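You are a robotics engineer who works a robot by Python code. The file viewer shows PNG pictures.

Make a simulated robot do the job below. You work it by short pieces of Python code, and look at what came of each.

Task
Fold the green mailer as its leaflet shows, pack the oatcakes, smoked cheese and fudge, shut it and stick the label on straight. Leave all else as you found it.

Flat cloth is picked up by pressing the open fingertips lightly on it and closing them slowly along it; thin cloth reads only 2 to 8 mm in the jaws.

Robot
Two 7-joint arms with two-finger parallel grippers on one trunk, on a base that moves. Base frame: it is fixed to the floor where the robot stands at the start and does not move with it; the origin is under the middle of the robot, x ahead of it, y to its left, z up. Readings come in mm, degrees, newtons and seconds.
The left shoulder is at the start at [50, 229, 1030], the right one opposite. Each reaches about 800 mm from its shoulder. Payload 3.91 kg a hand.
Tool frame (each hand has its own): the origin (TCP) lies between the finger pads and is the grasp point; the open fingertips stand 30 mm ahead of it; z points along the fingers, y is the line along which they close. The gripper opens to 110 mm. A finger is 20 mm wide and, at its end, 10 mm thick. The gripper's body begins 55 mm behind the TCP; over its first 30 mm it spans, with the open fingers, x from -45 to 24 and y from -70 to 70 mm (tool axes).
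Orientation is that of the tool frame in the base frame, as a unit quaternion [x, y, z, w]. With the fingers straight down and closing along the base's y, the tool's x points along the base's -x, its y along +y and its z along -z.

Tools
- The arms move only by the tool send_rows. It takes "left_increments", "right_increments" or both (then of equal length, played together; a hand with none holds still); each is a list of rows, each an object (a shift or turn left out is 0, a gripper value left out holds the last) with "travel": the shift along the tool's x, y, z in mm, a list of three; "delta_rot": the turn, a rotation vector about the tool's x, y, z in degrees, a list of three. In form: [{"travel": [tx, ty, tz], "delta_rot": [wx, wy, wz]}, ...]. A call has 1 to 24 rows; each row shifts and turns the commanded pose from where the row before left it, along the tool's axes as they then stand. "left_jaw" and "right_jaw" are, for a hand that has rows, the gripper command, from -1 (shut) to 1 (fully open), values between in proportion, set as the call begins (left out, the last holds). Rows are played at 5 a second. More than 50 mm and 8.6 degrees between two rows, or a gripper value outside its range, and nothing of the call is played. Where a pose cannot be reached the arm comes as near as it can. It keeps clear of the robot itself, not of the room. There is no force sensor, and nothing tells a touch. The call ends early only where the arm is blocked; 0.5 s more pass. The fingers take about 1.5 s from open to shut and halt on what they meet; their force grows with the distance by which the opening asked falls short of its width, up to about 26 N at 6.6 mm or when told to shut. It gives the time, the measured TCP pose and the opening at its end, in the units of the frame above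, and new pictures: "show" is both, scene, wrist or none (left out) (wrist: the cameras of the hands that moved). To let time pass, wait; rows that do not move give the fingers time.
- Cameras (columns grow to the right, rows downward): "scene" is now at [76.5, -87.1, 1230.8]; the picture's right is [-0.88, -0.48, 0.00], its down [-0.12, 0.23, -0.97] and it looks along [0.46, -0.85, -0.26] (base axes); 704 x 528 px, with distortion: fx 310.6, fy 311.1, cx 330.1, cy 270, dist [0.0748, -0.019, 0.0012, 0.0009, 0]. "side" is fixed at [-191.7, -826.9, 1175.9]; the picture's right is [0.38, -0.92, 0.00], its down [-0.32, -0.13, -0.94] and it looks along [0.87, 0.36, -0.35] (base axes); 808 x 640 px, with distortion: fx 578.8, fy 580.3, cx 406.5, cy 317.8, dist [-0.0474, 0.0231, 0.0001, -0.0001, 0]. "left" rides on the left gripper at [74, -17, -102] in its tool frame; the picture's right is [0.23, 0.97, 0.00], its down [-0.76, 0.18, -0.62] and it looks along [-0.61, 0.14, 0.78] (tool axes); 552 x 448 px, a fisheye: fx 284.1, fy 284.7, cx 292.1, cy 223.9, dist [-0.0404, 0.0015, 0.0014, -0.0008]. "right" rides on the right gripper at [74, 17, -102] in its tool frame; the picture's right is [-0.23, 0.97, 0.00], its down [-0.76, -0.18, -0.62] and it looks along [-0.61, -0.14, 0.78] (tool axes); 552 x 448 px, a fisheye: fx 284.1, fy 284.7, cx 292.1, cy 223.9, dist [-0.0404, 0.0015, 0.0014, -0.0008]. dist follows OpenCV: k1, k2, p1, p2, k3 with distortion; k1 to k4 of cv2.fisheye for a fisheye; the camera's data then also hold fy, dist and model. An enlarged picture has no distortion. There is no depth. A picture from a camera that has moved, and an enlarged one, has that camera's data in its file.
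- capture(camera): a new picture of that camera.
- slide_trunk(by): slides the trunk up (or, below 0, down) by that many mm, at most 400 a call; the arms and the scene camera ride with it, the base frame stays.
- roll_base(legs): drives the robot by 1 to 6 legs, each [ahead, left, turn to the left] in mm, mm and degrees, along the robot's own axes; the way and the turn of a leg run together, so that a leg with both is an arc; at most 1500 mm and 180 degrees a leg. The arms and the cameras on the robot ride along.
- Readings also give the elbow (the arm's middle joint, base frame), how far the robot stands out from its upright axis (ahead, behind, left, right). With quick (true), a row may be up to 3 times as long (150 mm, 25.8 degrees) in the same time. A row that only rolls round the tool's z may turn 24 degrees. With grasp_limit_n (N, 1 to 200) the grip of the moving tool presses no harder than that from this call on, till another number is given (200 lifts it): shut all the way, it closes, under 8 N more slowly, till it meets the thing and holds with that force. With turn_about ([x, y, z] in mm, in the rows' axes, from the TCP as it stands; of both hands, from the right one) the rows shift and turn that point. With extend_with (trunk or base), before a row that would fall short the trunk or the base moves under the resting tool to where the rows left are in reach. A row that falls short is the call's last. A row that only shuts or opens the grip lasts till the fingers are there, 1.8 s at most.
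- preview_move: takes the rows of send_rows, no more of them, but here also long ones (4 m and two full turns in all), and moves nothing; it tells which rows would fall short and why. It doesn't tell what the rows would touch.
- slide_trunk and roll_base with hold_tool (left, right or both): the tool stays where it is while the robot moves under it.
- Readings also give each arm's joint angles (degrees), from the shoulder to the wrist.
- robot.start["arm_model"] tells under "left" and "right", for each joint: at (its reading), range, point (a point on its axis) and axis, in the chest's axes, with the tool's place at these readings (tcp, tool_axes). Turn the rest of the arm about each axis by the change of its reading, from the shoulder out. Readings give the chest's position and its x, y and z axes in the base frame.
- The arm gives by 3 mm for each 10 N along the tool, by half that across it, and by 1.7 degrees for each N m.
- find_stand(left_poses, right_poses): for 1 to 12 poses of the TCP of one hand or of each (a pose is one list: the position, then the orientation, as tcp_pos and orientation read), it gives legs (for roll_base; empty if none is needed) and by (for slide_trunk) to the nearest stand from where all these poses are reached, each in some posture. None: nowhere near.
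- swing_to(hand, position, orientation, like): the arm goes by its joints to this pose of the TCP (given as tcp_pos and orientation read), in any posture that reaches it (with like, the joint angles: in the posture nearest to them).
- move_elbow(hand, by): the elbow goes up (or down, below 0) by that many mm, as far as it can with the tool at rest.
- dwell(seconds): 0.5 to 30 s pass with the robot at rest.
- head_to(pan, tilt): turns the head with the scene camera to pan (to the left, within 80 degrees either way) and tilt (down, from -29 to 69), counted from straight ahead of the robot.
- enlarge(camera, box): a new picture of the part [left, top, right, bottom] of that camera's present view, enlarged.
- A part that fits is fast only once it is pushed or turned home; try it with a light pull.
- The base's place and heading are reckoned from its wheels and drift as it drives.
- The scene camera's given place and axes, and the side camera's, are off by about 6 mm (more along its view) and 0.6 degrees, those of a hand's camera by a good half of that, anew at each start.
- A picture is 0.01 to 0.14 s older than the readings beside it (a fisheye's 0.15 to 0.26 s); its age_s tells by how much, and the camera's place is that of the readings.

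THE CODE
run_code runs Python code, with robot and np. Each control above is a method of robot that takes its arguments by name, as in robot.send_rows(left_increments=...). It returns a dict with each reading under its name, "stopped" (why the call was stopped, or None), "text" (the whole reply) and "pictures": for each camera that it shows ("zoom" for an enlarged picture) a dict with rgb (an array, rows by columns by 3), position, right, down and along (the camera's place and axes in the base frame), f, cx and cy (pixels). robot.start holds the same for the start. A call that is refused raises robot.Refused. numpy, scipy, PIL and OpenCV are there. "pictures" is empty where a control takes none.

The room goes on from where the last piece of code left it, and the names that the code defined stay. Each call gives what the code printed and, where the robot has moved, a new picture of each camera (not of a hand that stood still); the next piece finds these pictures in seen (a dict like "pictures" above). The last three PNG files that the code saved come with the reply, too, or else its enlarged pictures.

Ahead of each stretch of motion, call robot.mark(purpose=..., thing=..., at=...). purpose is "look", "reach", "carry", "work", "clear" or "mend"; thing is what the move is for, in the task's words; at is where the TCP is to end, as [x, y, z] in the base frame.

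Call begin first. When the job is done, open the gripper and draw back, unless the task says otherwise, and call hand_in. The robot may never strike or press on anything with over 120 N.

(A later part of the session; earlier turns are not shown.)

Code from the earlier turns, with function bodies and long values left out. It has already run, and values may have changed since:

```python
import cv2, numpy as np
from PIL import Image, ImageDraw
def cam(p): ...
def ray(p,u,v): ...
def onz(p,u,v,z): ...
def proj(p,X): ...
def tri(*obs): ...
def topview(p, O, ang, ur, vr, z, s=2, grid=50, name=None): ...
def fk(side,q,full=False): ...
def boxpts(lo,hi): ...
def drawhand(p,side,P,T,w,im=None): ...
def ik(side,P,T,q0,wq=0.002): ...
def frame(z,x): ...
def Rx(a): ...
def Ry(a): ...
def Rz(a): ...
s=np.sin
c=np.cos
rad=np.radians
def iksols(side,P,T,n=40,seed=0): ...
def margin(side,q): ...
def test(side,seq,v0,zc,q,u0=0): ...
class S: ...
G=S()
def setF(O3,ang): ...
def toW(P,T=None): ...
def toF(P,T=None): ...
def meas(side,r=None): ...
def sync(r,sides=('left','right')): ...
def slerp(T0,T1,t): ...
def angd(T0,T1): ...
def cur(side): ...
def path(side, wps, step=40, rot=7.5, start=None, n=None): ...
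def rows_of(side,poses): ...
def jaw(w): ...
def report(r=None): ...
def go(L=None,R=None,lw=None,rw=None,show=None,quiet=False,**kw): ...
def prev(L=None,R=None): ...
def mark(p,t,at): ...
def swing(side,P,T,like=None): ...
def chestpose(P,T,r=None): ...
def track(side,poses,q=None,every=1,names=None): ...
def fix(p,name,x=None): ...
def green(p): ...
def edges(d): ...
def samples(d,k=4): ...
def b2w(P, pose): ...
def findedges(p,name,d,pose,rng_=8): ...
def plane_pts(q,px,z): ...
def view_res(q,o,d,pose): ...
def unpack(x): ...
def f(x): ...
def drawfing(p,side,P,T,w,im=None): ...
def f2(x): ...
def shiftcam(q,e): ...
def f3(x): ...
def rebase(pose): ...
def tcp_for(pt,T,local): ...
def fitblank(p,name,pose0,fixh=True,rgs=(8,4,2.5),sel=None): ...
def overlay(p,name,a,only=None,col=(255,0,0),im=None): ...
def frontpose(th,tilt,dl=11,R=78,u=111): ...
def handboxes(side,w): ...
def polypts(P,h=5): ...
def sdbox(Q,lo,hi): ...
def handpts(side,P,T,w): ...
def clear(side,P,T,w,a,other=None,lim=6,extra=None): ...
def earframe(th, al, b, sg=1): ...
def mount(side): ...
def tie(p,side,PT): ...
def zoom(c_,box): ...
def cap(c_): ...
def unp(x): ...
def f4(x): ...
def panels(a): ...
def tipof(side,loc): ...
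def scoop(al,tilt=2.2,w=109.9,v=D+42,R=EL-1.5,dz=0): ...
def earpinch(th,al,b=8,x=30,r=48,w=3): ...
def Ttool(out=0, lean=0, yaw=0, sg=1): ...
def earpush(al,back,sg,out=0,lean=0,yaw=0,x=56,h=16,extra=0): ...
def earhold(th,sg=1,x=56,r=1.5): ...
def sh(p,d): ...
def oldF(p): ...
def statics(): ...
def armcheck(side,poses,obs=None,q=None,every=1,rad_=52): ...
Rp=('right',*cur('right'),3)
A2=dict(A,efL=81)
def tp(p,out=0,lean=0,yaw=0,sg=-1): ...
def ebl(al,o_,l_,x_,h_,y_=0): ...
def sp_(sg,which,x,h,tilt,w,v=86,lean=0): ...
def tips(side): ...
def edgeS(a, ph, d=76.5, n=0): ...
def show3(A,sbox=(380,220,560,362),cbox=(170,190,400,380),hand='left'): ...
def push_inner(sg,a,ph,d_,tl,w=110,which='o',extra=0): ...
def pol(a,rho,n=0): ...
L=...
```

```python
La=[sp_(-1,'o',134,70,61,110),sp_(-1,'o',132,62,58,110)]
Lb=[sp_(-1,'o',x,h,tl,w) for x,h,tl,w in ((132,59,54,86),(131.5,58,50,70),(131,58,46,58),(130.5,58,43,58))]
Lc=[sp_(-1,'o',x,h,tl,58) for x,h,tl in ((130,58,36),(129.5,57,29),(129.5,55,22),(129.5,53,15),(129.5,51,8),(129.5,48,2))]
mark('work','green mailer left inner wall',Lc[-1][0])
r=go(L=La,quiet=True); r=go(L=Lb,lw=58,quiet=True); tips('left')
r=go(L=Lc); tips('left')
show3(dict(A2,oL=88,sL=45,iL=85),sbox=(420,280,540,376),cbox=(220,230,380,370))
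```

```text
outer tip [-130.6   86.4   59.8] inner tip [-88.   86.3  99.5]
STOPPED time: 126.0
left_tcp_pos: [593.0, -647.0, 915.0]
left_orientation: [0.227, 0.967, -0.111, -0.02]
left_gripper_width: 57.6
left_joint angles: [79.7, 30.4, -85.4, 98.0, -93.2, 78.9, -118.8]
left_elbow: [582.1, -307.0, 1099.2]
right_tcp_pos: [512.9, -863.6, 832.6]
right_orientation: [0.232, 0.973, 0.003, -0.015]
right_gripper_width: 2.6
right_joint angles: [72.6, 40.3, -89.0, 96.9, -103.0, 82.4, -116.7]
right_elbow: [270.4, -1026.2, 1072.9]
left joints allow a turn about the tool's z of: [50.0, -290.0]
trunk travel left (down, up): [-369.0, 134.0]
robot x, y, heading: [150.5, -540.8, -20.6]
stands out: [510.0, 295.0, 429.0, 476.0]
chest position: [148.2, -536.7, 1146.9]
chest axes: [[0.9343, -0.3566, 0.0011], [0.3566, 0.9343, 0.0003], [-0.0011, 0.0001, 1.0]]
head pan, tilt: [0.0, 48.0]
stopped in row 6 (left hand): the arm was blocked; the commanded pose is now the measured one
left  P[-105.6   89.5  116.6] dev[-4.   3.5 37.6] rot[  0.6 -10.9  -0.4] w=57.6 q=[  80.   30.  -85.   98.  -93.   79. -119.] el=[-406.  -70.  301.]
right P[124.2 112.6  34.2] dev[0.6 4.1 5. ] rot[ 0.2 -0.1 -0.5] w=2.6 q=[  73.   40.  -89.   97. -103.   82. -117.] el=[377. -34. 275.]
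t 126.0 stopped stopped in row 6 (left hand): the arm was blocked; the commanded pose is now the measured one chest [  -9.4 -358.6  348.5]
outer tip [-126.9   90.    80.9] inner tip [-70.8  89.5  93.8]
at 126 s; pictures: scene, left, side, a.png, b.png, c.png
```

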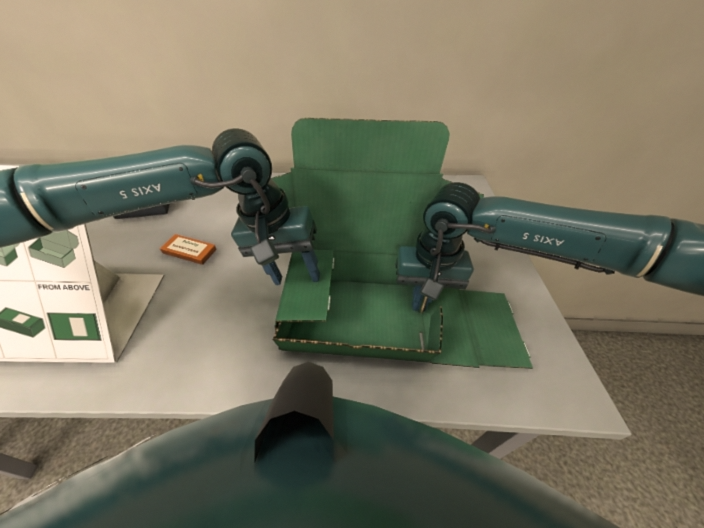

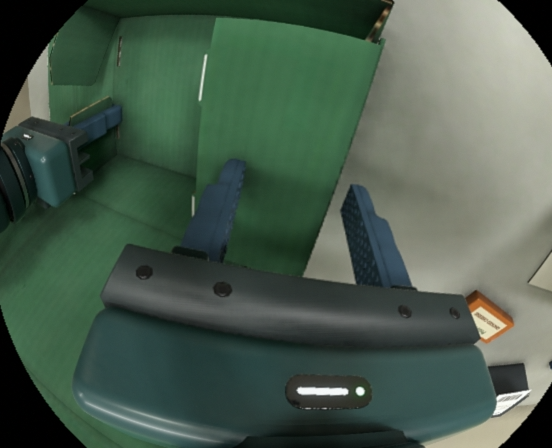

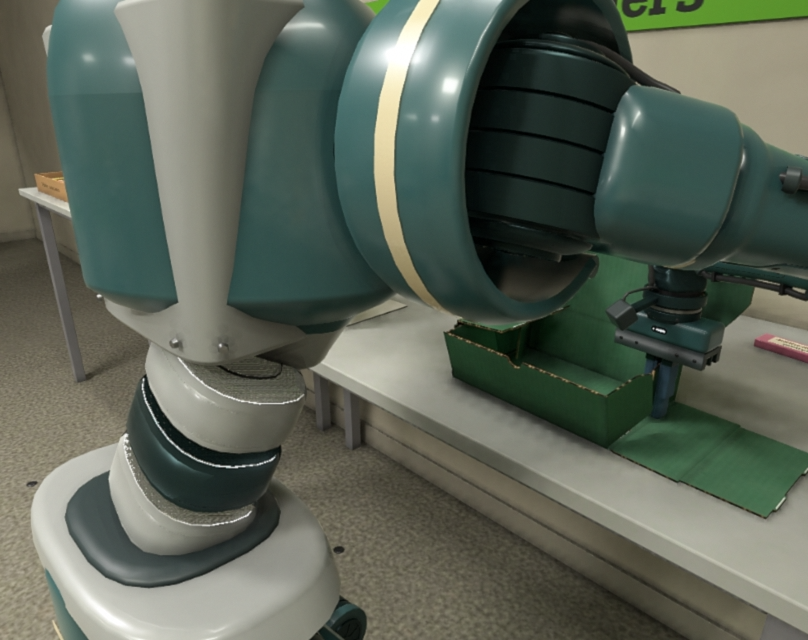

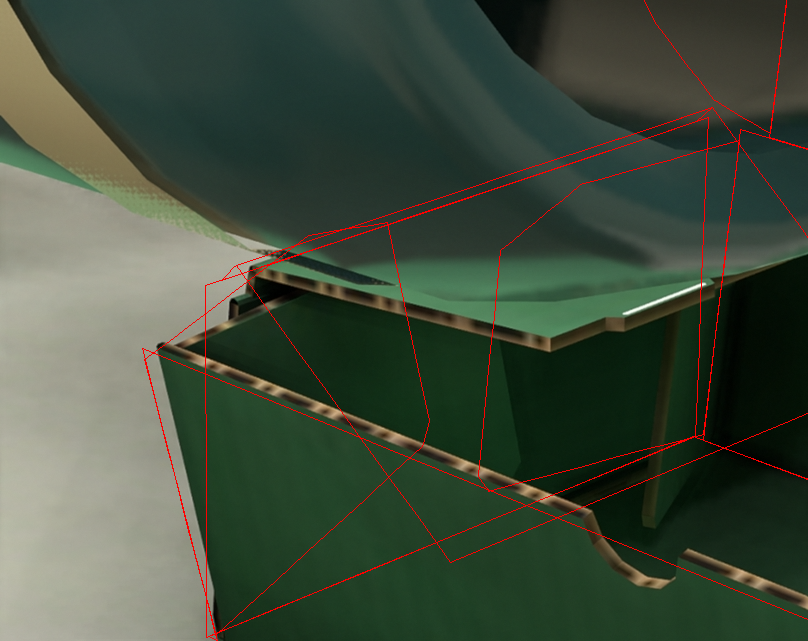

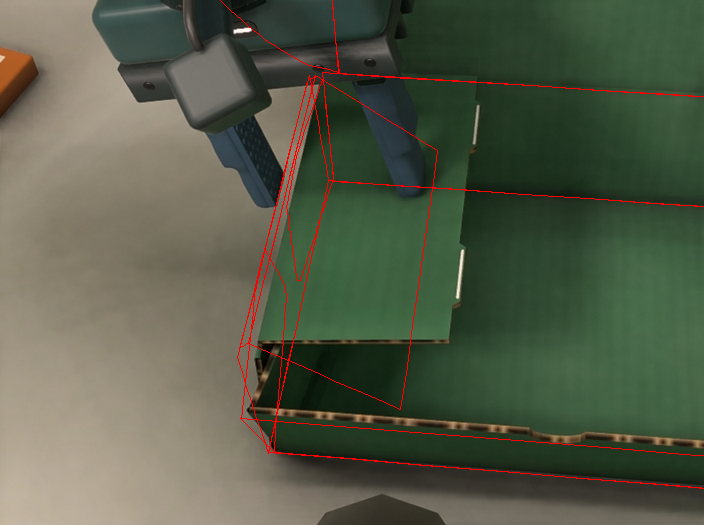

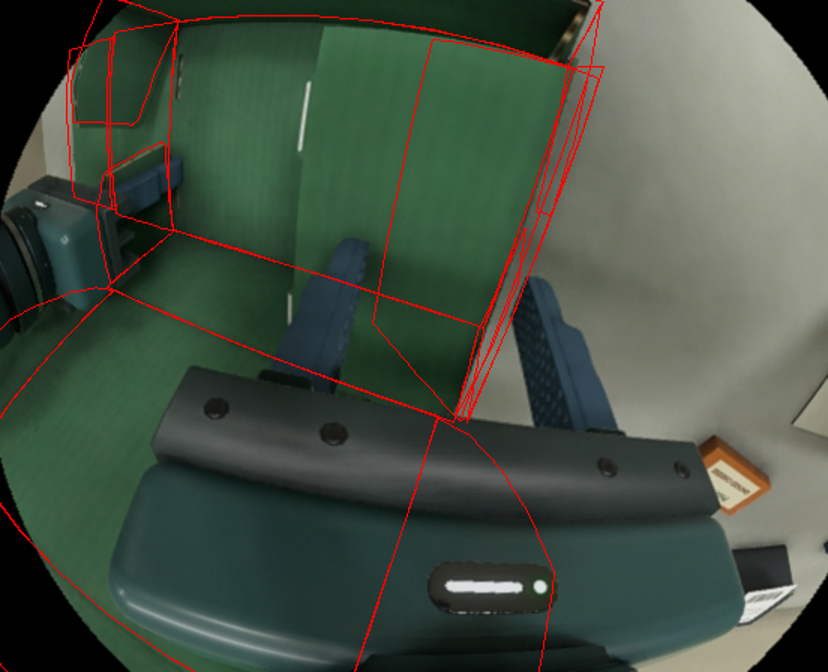

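```python
sync(G.last,('left',))
sc=zoom('scene',[250,230,560,400]); po=fitblank(sc,'scene',(2,3,0,3.8),sel=lambda u,v:3<v<162 and u>0)
A3=dict(A2,u=po[0],v=po[1],yaw=po[2],oL=92,sL=15,iL=70,ebL=118,efL=95,f=78)
overlay(zoom('side',(420,280,560,392)),'side',A3).save('a.png')
overlay(zoom('scene',(240,230,460,395)),'scene',A3).save('b.png')
z=zoom('right',[300,0,552,260]); Image.fromarray(z['rgb']).save('c.png')
```

```text
scene 32 [2.9 1.5 0.4 3.8] 0.3
at 126 s; pictures: a.png, b.png, c.png
```

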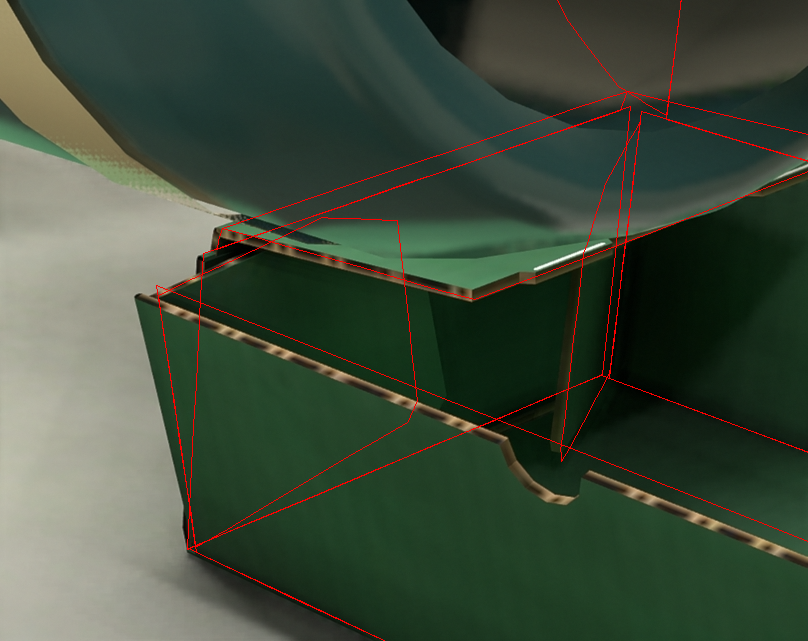

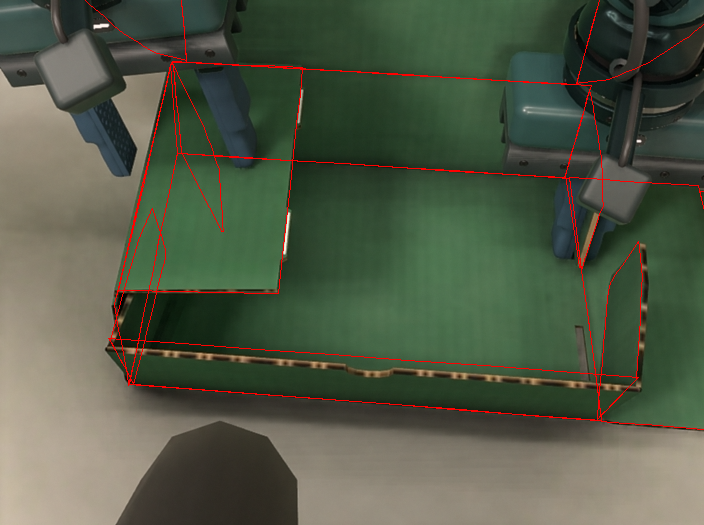

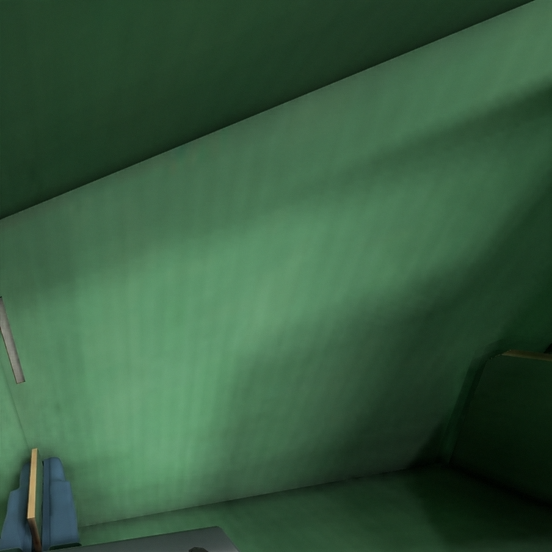

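```python
rebase(po); tips('left')
L=[sp_(-1,'o',x,h,tl,57.6,v=87) for x,h,tl in ((135,78,17),(137.5,73,23),(137,68,28),(135.5,66,31))]
mark('mend','green mailer left side wall',L[-1][0])
r=go(L=L); tips('left')
A3=dict(A2,oL=83,sL=15,iL=75,ebL=88,efL=88,f=73)
overlay(zoom('side',(420,280,560,392)),'side',A3).save('a.png')
overlay(zoom('scene',(240,230,460,395)),'scene',A3).save('b.png')
```

```text
outer tip [-129.2   89.4   80.9] inner tip [-73.1  88.5  93.8]
left  P[-126.    88.   105.9] dev[ 0.2  1.  -0.6] rot[0.3 0.1 0.2] w=58.3 q=[  71.   40.  -79.  100.  -85.   66. -131.] el=[-452. -113.  270.]
right P[121.6 110.1  34.1] dev[0.1 3.9 4.9] rot[ 0.4 -0.  -0.7] w=2.4 q=[  72.   40.  -89.   97. -103.   82. -116.] el=[375. -38. 278.]
t 127.3 stopped None chest [ -14.5 -361.1  349.1]
outer tip [-135.7   88.1   65.2] inner tip [-85.6  88.2  95.1]
at 127 s; pictures: scene, left, side, a.png, b.png
```

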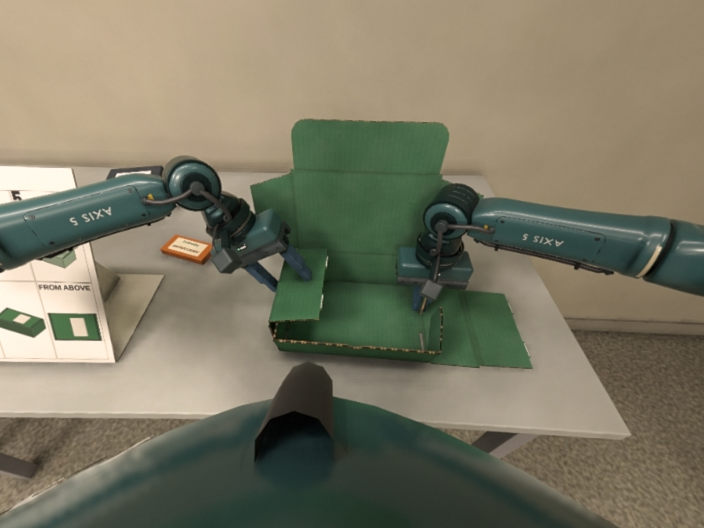

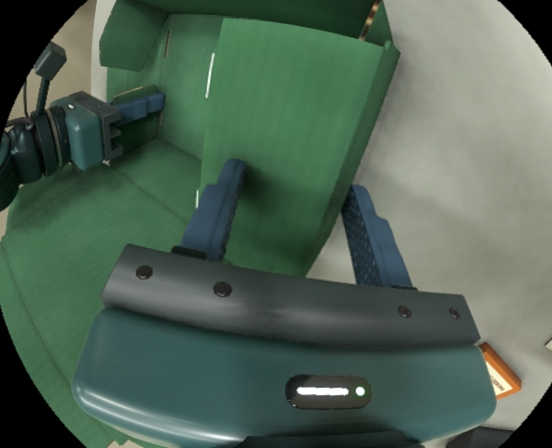

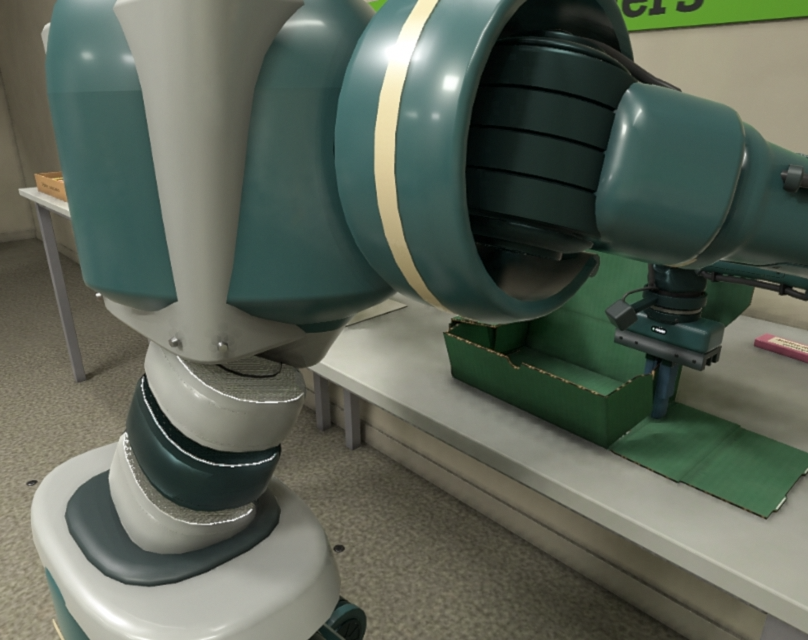

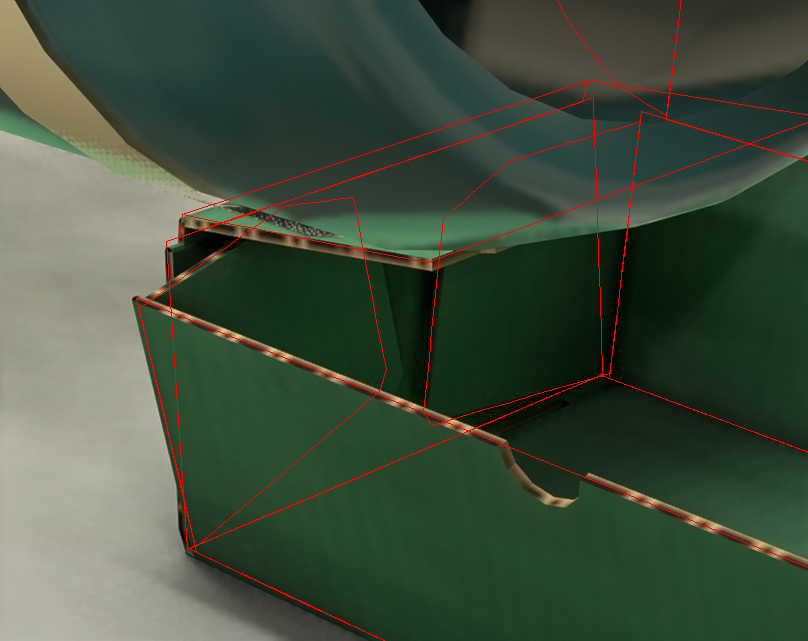

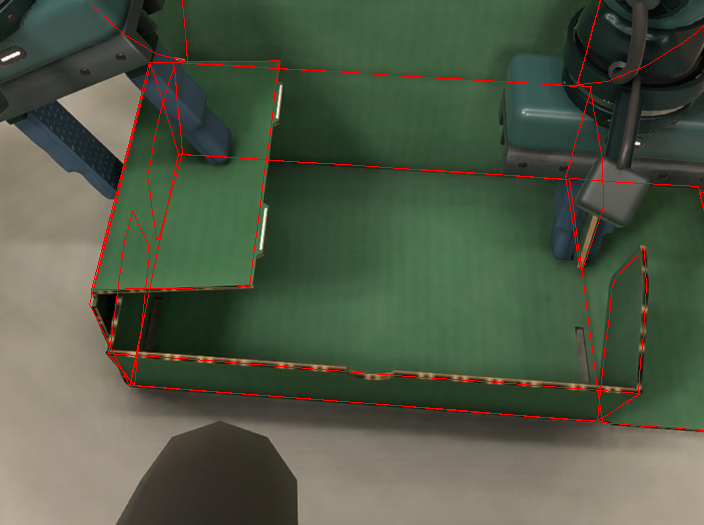

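```python
L=[sp_(-1,'i',x,h,tl,58.2,v=87) for x,h,tl in ((83,93,30),(82,87,29),(82.5,81,30))]
mark('work','green mailer left inner wall',L[-1][0])
r=go(L=L); tips('left')
A3=dict(A2,oL=86,sL=22,iL=82,ebL=89,efL=94,f=78)
overlay(zoom('side',(420,280,560,392)),'side',A3).save('a.png')
overlay(zoom('scene',(240,230,460,395)),'scene',A3).save('b.png')
```

```text
left  P[-117.6   87.2   99.5] dev[5.1 0.2 7.1] rot[ 0.6 -1.5  0.2] w=60.8 q=[  70.   40.  -79.   99.  -86.   65. -131.] el=[-446. -110.  266.]
right P[121.7 110.1  34. ] dev[0.2 3.9 4.8] rot[ 0.5 -0.1 -0.5] w=2.4 q=[  72.   40.  -89.   97. -103.   82. -117.] el=[374. -38. 275.]
t 128.5 stopped None chest [ -13.5 -360.7  349.1]
outer tip [-127.8   87.6   58. ] inner tip [-76.   87.5  89.8]
at 129 s; pictures: scene, left, side, a.png, b.png
```

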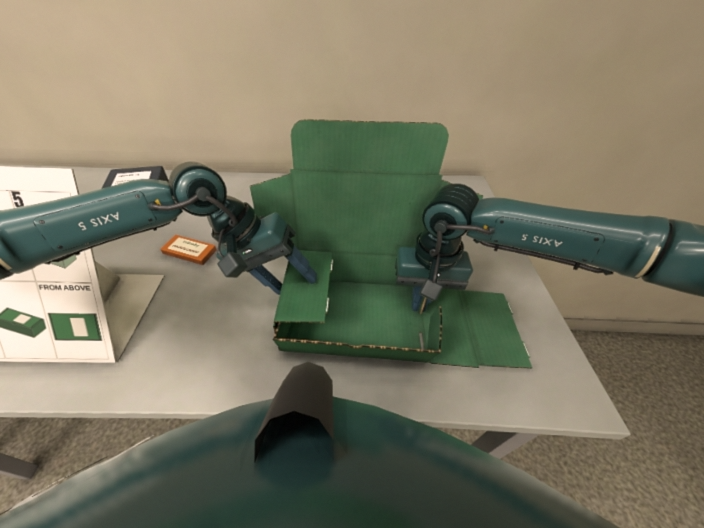

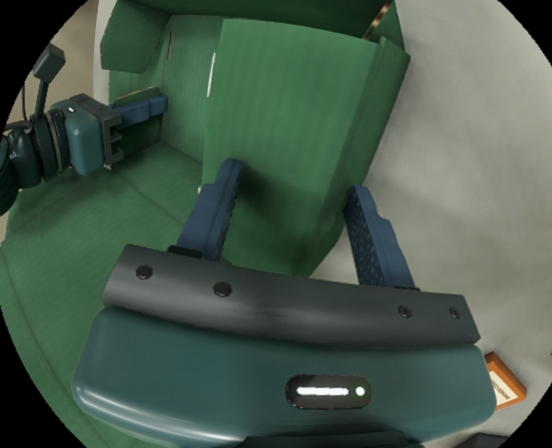

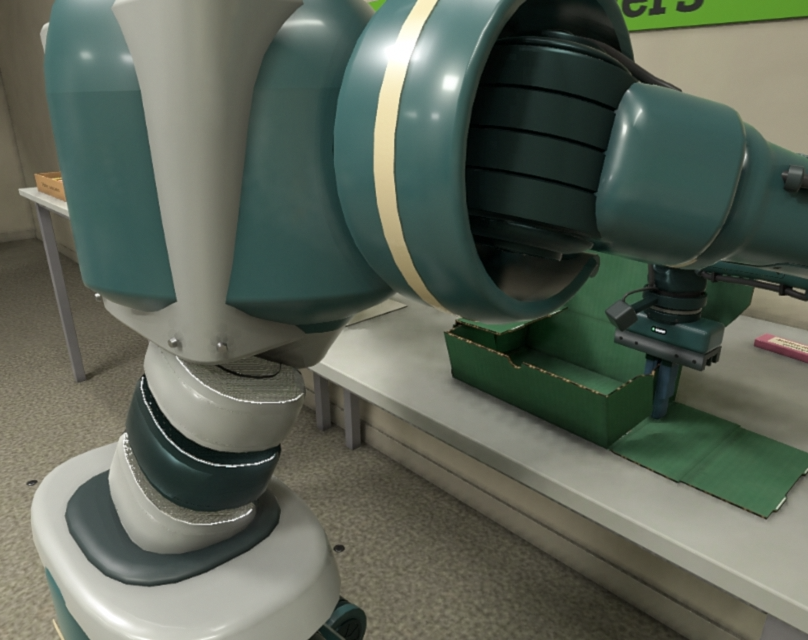

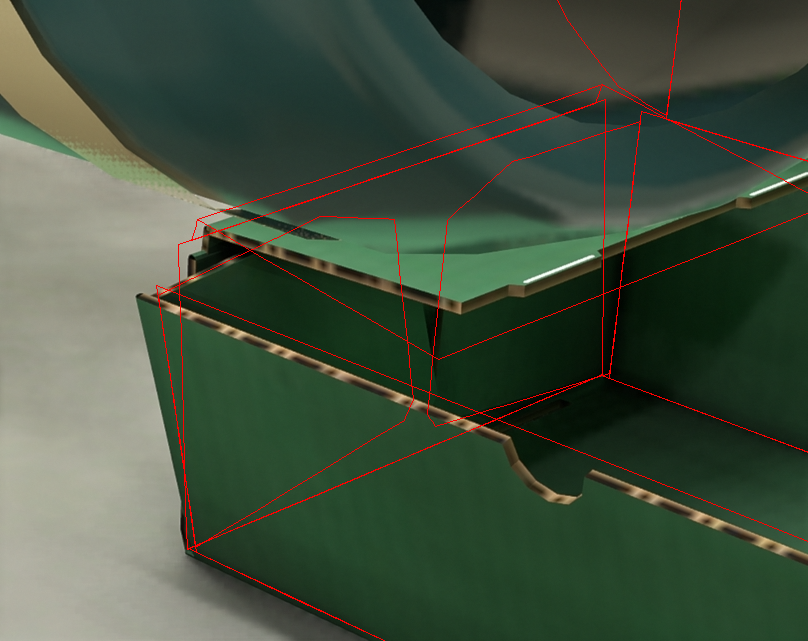

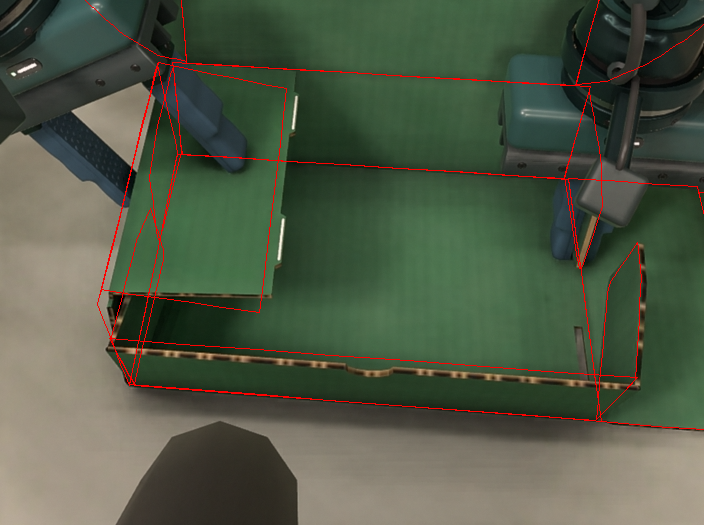

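```python
mark('mend','green mailer left inner wall',cur('left')[0])
r=go(L=[sp_(-1,'i',80,85,30,58.2,v=87),sp_(-1,'i',78.5,87.5,30,58.2,v=87)]); tips('left')
TV=frame((0,0,-1),(-1,0,0))
PR,TR=cur('right')
Rr=path('right',[(PR+[0,3,10],TR,6),(PR+[1,8,60],TR,25),(PR+[3,0,98],Ttool())])+path('right',[((129,82,134),TV)],start=(PR+[3,0,98],Ttool()))
A4=dict(A2,oL=89,sL=20,iL=70,ebL=89,efL=98,f=73,b=73,ebR=87,efR=81)
Lp=('left',*toF(*meas('left')),60)
for P,T in Rr[::3]: print(P.round(0),clear('right',P,T,50,A4,Lp,lim=8))
track('right',Rr,every=6); prev(R=Rr)
```

```text
left  P[-117.8   87.2  101.8] dev[0.9 0.2 2.9] rot[ 0.3 -0.5  0.3] w=58.9 q=[  70.   39.  -79.   99.  -87.   66. -130.] el=[-446. -108.  266.]
right P[121.6 110.1  34. ] dev[0.1 3.9 4.8] rot[ 0.5 -0.1 -0.7] w=2.4 q=[  72.   40.  -89.   97. -103.   82. -116.] el=[373. -40. 275.]
t 129.2 stopped None chest [ -14.  -360.3  348.9]
outer tip [-128.    87.4   61. ] inner tip [-77.2  87.6  90.9]
[121. 108.  34.] f+/base:0 rail/ebR:1 conn/ebR:2 f-/oR:0 f+/table:3.1 f-/table:3.1
[122. 113.  73.] 
[125. 104. 128.] 
[126.  98. 129.] 
[127.  92. 131.] 
[128.  86. 133.] 
0 0.0 [  72.   40.  -89.   97. -103.   82. -117.] margin 33
6 0.0 [  81.   44.  -84.  104.  -96.   91. -107.] margin 24
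12 0.0 [ 80.  45. -82. 107. -97.  93. -61.] margin 22
17 0.0 [ 79.  46. -81. 110. -97.  94. -22.] margin 21
every row is in reach
at 129 s; pictures: scene, side
```

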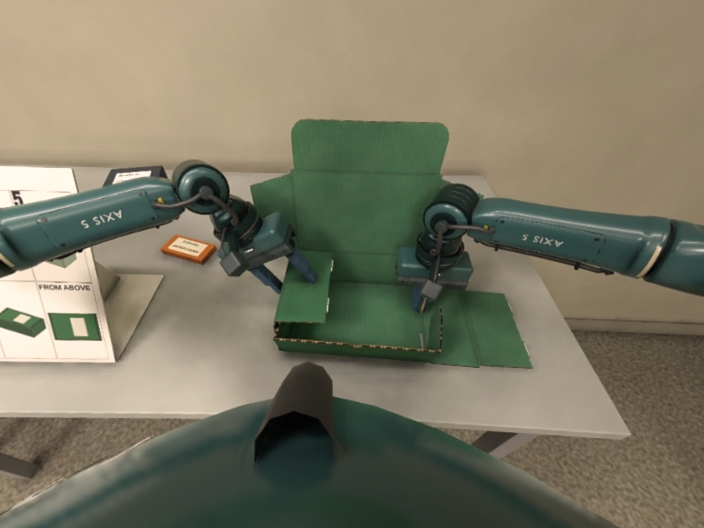

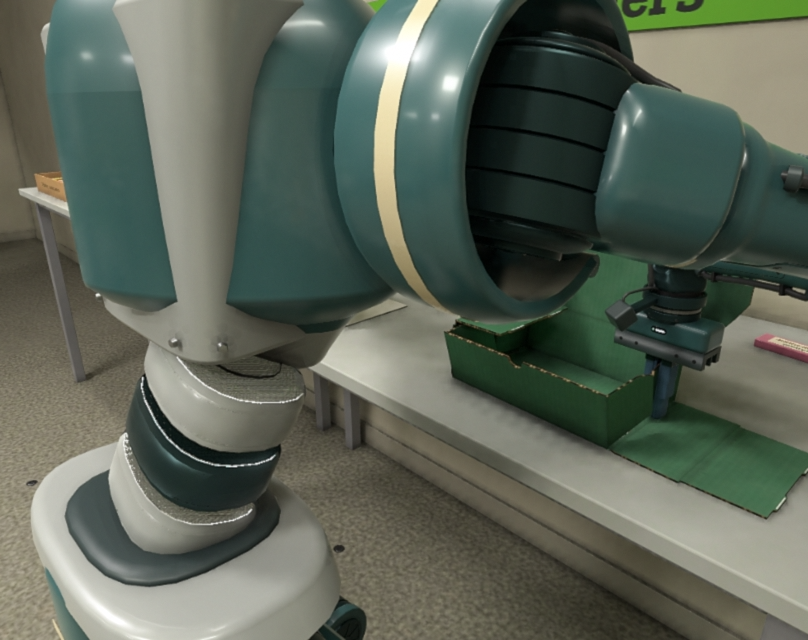

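```python
mark('mend','green mailer right ears (to hold both walls upright)',(129,82,134))
r=go(R=[(PR+[0,3.5,4],TR)]+Rr[1:],rw=74)
z=cap('right'); overlay(z,'right',A4,only=['efR','ebR','front','back','base']).resize((828,672)).save('c.png')
overlay(zoom('side',(520,300,720,460)),'side',A4).save('a.png')
sc=zoom('scene',[250,230,560,400]); po=fitblank(sc,'scene',(0,0,0,3.8),sel=lambda u,v:3<v<162 and u>0)
overlay(zoom('scene',(240,220,500,415)),'scene',A4).save('b.png')
```

```text
left  P[-117.4   87.2   99.2] dev[1.3 0.2 0.3] rot[ 0.3 -0.1  0.2] w=58.9 q=[  70.   39.  -80.   99.  -87.   66. -129.] el=[-444. -104.  265.]
right P[129.2  86.1 137.6] dev[0.2 4.1 3.6] rot[ 0.2  0.  -0.5] w=73.8 q=[ 80.  46. -81. 109. -96.  94. -22.] el=[399. -48. 308.]
t 133.7 stopped None chest [ -13.6 -361.9  347.4]
scene 52 [-0.2 -0.5  0.2  3.8] 0.22
at 134 s; pictures: scene, right, side, c.png, a.png, b.png
```

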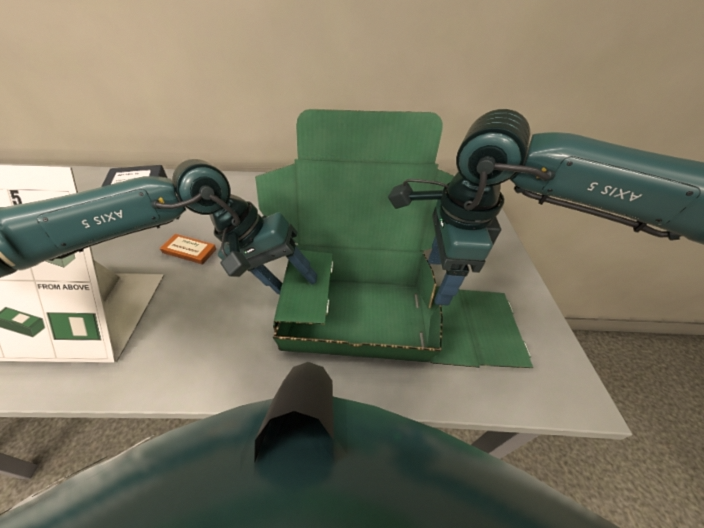

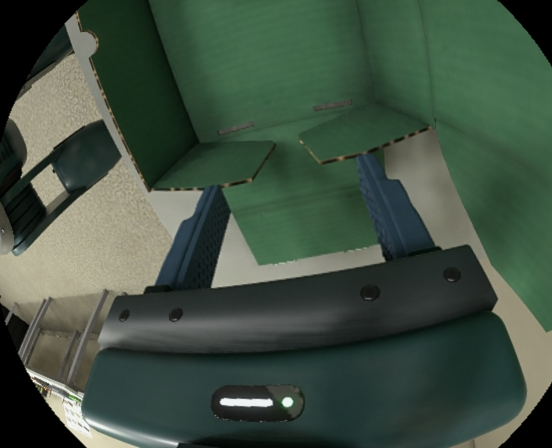

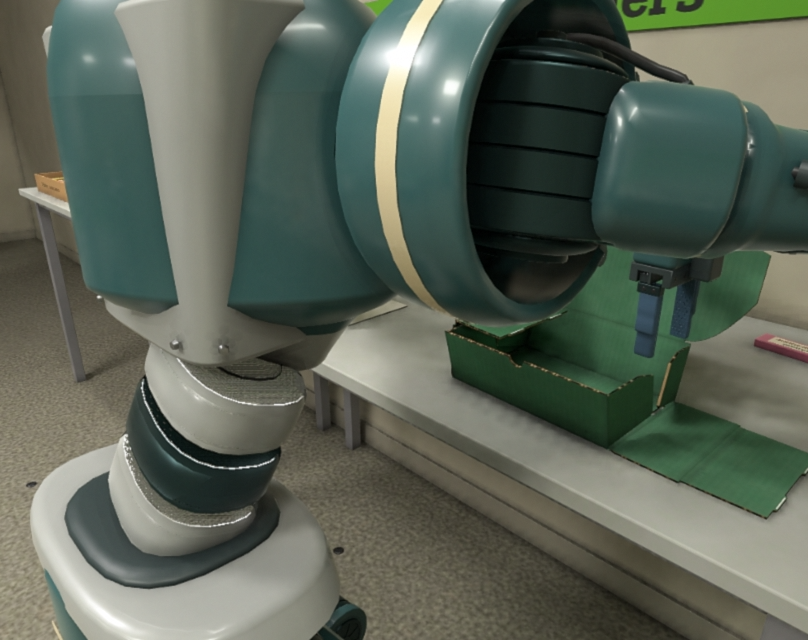

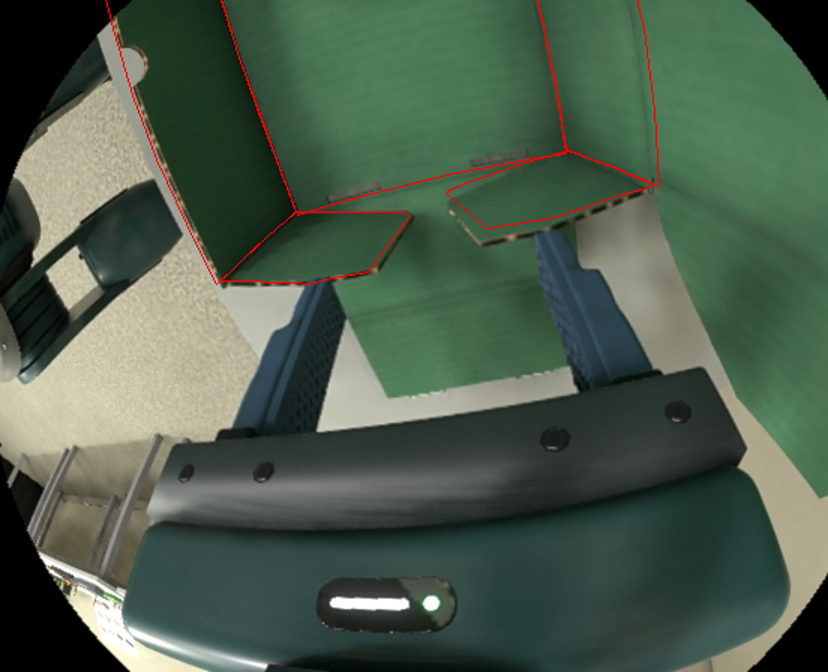

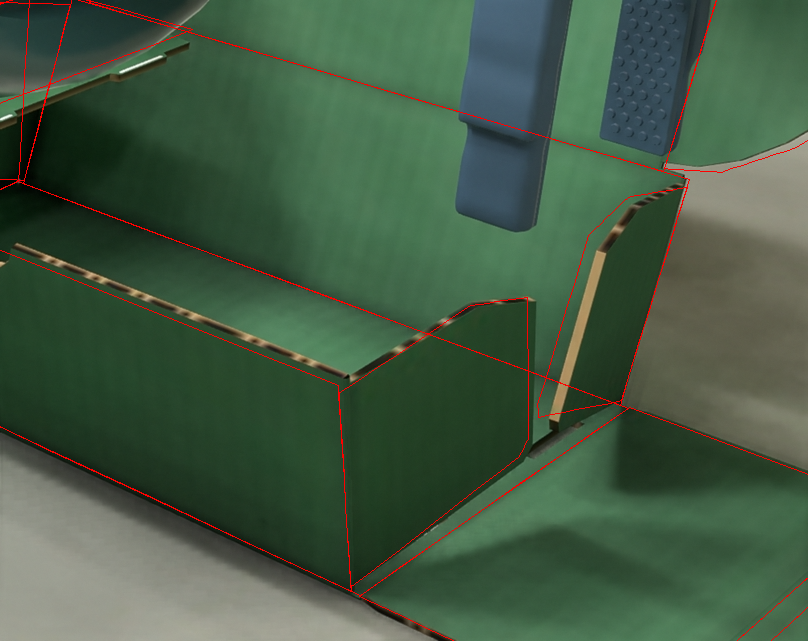

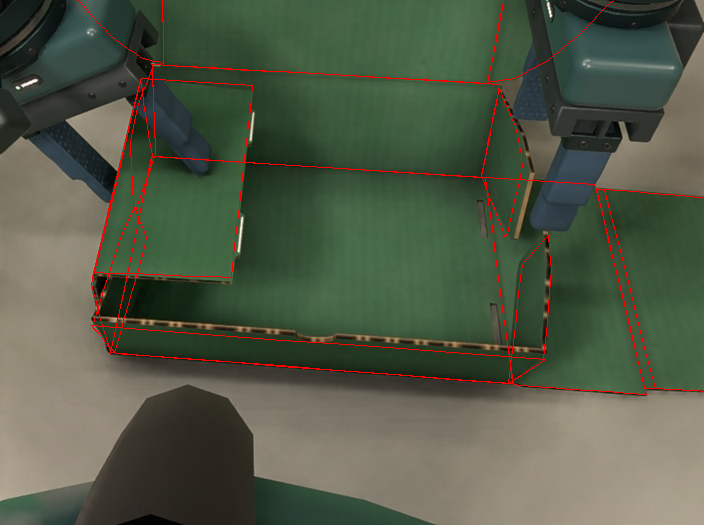

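```python
sync(G.last,('right',))
def t2(h,v=82.5,u=131): return (np.array([u,v,h+30.]),TV)
mark('work','green mailer front and back wall (hold upright)',t2(70)[0])
r=go(R=path('right',[(*t2(90,84),10),(*t2(82,84),4)]),rw=68)
r=go(L=[sp_(-1,'i',80,92,30,58.2,v=87),sp_(-1,'i',83,97,31,58.2,v=87)],R=[t2(81,84),t2(79.5,83.5)])
z=cap('right'); Image.fromarray(z['rgb']).resize((828,672)).save('c.png')
r=go(R=[t2(78,83.3),t2(76,83)],rw=57)
overlay(zoom('side',(520,300,720,460)),'side',dict(A4,f=80,b=79,ebR=82)).save('a.png')
```

```text
left  P[-117.6   87.1   99. ] dev[1.1 0.1 0.1] rot[0.4 0.  0.4] w=58.8 q=[  70.   39.  -80.   99.  -87.   66. -129.] el=[-444. -104.  265.]
right P[130.2  82.6 115.6] dev[-0.8 -1.4  3.6] rot[ 0.1  0.4 -0.1] w=67.5 q=[ 77.  46. -82. 109. -99.  92. -22.] el=[399. -51. 298.]
t 134.8 stopped None chest [ -13.7 -362.4  347.5]
left  P[-123.7   86.2  104.9] dev[-0.3 -0.8 -2.8] rot[0.3 0.9 0. ] w=57.9 q=[  71.   40.  -79.  100.  -86.   67. -130.] el=[-448. -106.  267.]
right P[130.1  82.7 115.2] dev[-0.9 -0.8  5.7] rot[ 0.3  0.1 -0.2] w=66.8 q=[ 77.  46. -82. 110. -99.  91. -22.] el=[399. -51. 298.]
t 135.9 stopped None chest [ -14.  -362.2  347.3]
left  P[-123.7   86.2  105.1] dev[-0.3 -0.8 -2.6] rot[0.3 0.9 0. ] w=57.6 q=[  71.   40.  -79.  100.  -86.   67. -130.] el=[-448. -106.  267.]
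right P[129.9  83.1 113.7] dev[-1.1  0.1  7.7] rot[ 0.3 -0.  -0.2] w=55.9 q=[ 77.  46. -82. 110. -99.  91. -22.] el=[404. -52. 301.]
t 136.5 stopped None chest [ -13.9 -362.3  347.4]
at 137 s; pictures: scene, right, left, side, c.png, a.png
```

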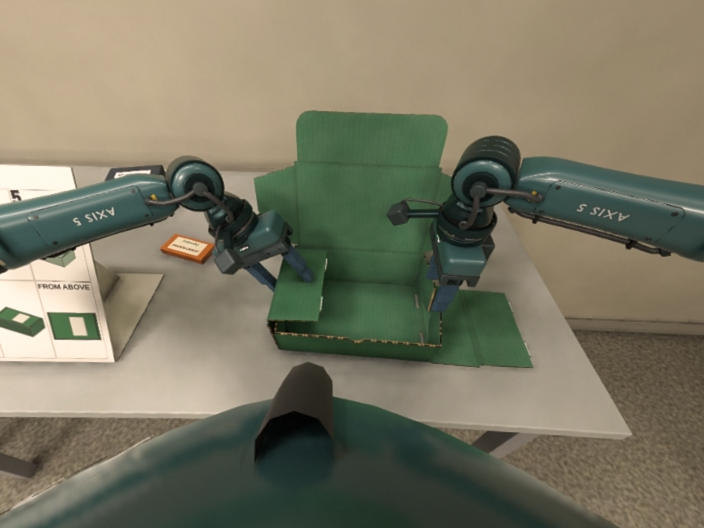

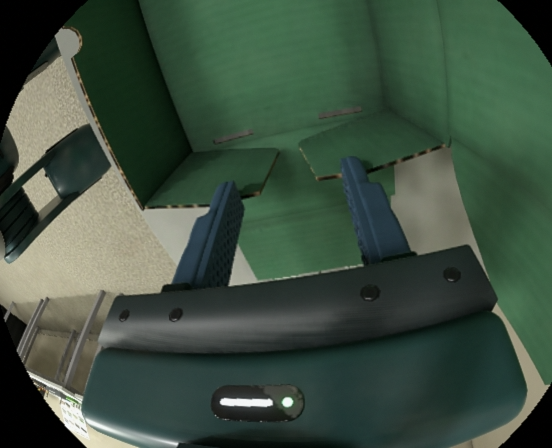

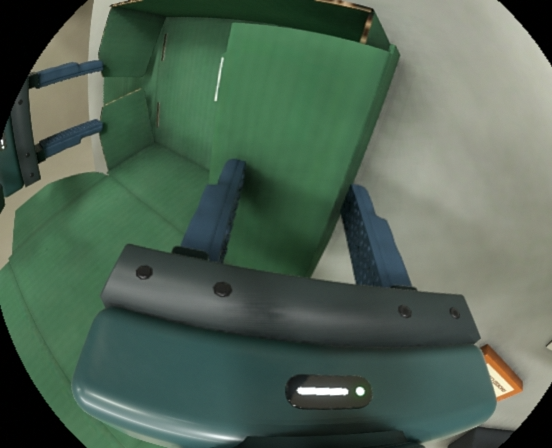

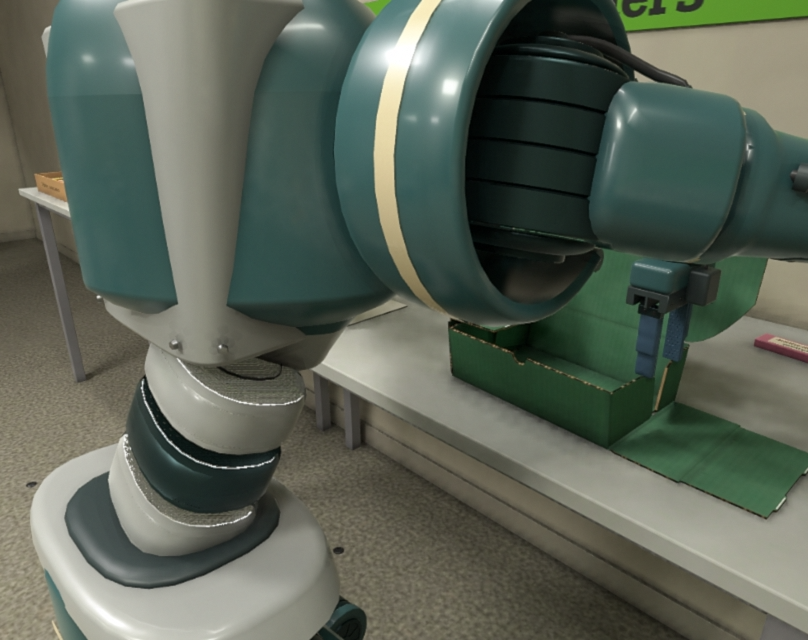

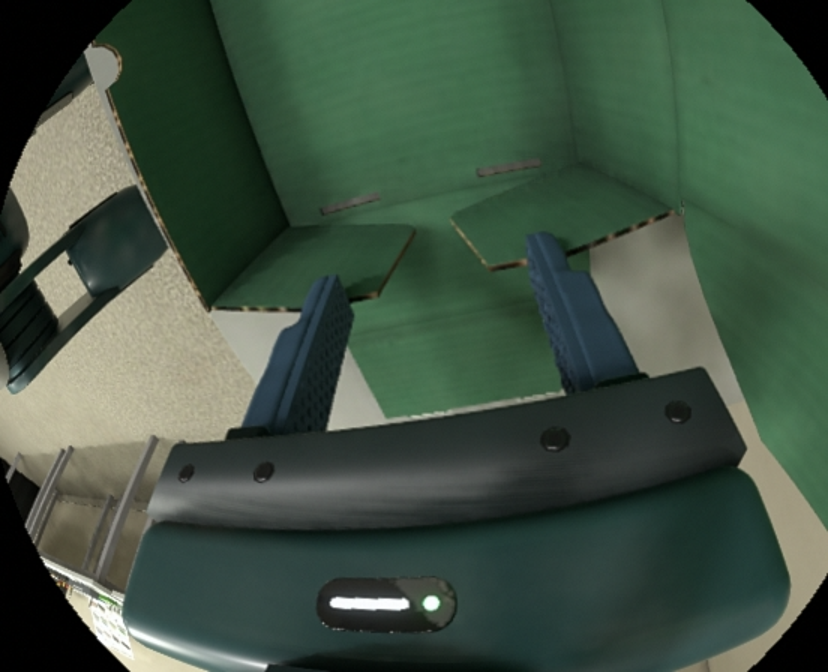

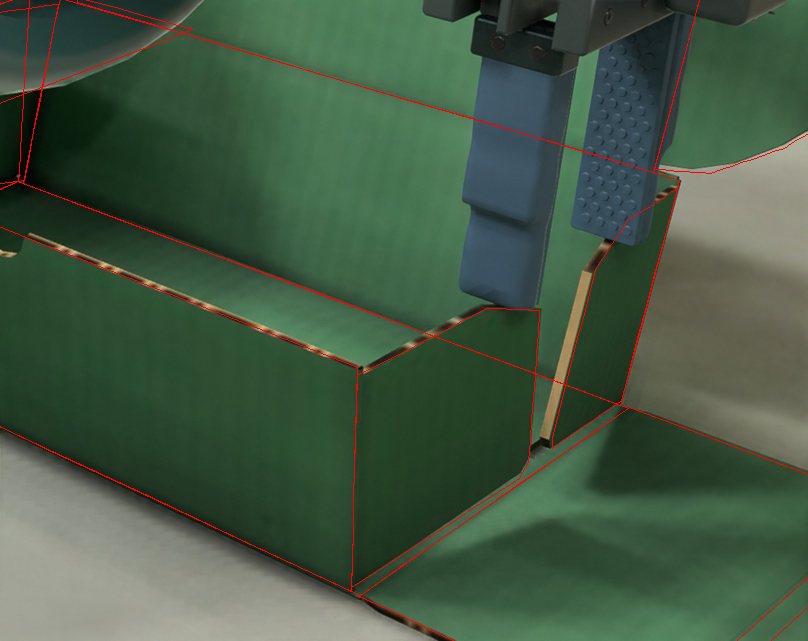

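```python
import inspect
report()
print(A4)
show3(A4,(420,260,720,480),(240,230,560,420),'right')
```

```text
left  P[-123.7   86.2  105.1] dev[-0.3 -0.8 -2.6] rot[0.3 0.9 0. ] w=57.6 q=[  71.   40.  -79.  100.  -86.   67. -130.] el=[-448. -106.  267.]
right P[129.9  83.1 113.7] dev[-1.1  0.1  7.7] rot[ 0.3 -0.  -0.2] w=55.9 q=[ 77.  46. -82. 110. -99.  91. -22.] el=[404. -52. 301.]
t 136.5 stopped None chest [ -13.9 -362.3  347.4]
{'f': 73, 'b': 73, 'ebR': 87, 'efL': 98, 'efR': 81, 'ebL': 89, 'oL': 89, 'sL': 20, 'iL': 70}
at 137 s; pictures: a.png, b.png, c.png
```

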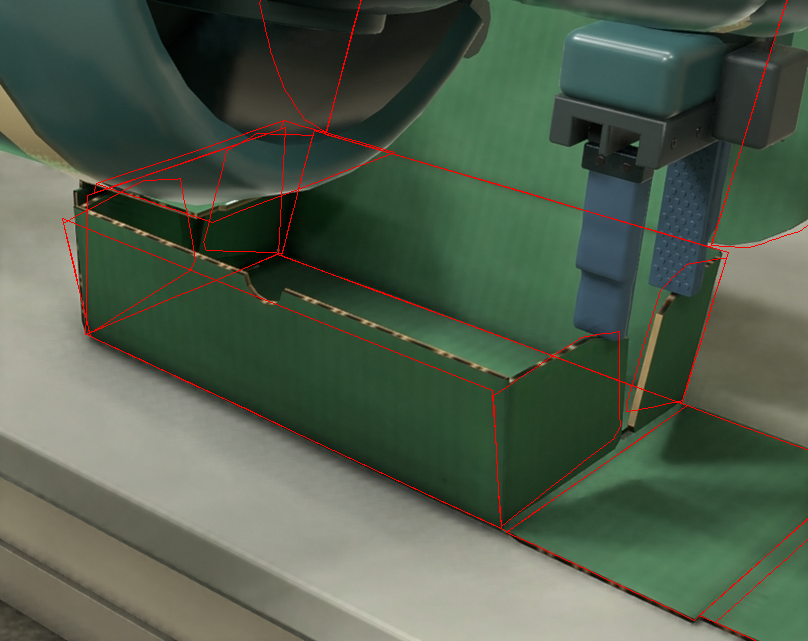

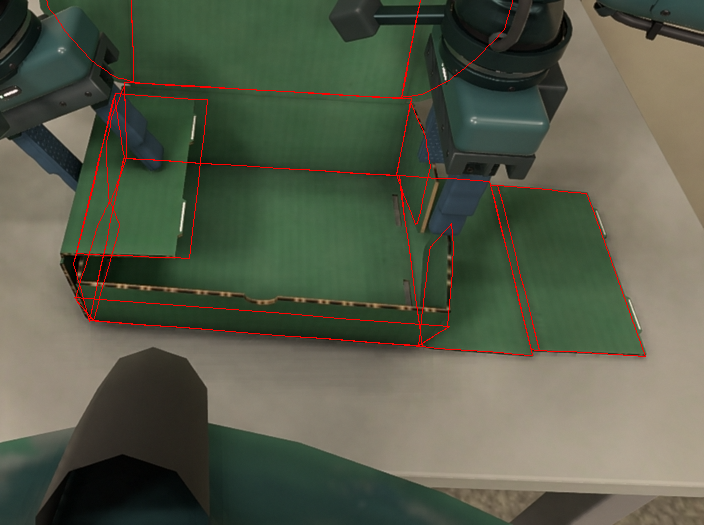

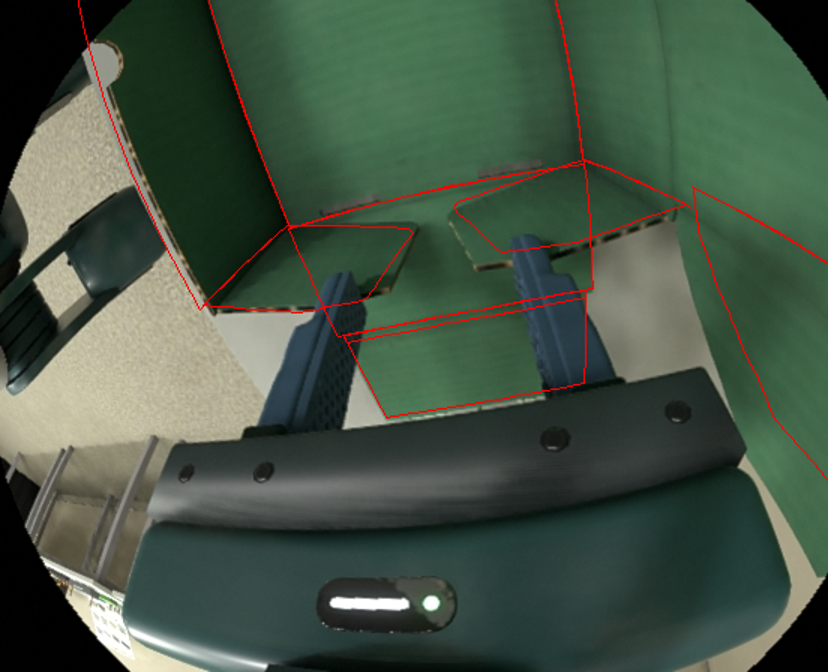

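```python
mark('work','mailer: press ears down to bring front and back walls upright',t2(71,82.3)[0])
r=go(R=[t2(75.5,82.8),t2(75,82.6)],rw=46)
r=go(R=[t2(74,82.4),t2(73,82.3)],rw=37)
A5=dict(A4);A5.update(f=86,b=86)
show3(A5,(420,260,720,480),(240,230,560,420),'right')
```

```text
left  P[-123.8   86.8  103.5] dev[-0.4 -0.2 -4.2] rot[ 0.2  0.8 -0. ] w=57.6 q=[  71.   40.  -79.  100.  -86.   67. -130.] el=[-448. -106.  267.]
right P[129.7  82.6 109.2] dev[-1.3  0.   4.2] rot[-0.1 -0.1 -0.2] w=45.4 q=[  77.   46.  -82.  109. -100.   91.  -22.] el=[399. -49. 298.]
t 137.4 stopped None chest [ -13.9 -362.1  347.4]
left  P[-123.8   87.2  103.3] dev[-0.4  0.2 -4.4] rot[ 0.2  0.8 -0. ] w=57.6 q=[  71.   40.  -79.  100.  -86.   67. -130.] el=[-448. -106.  267.]
right P[128.9  82.5 108. ] dev[-2.1  0.2  5. ] rot[ 0.1 -0.1 -0.1] w=36.6 q=[  76.   46.  -83.  110. -100.   91.  -22.] el=[401. -51. 297.]
t 138.0 stopped None chest [ -13.9 -361.6  347.3]
at 138 s; pictures: scene, right, side, a.png, b.png, c.png
```

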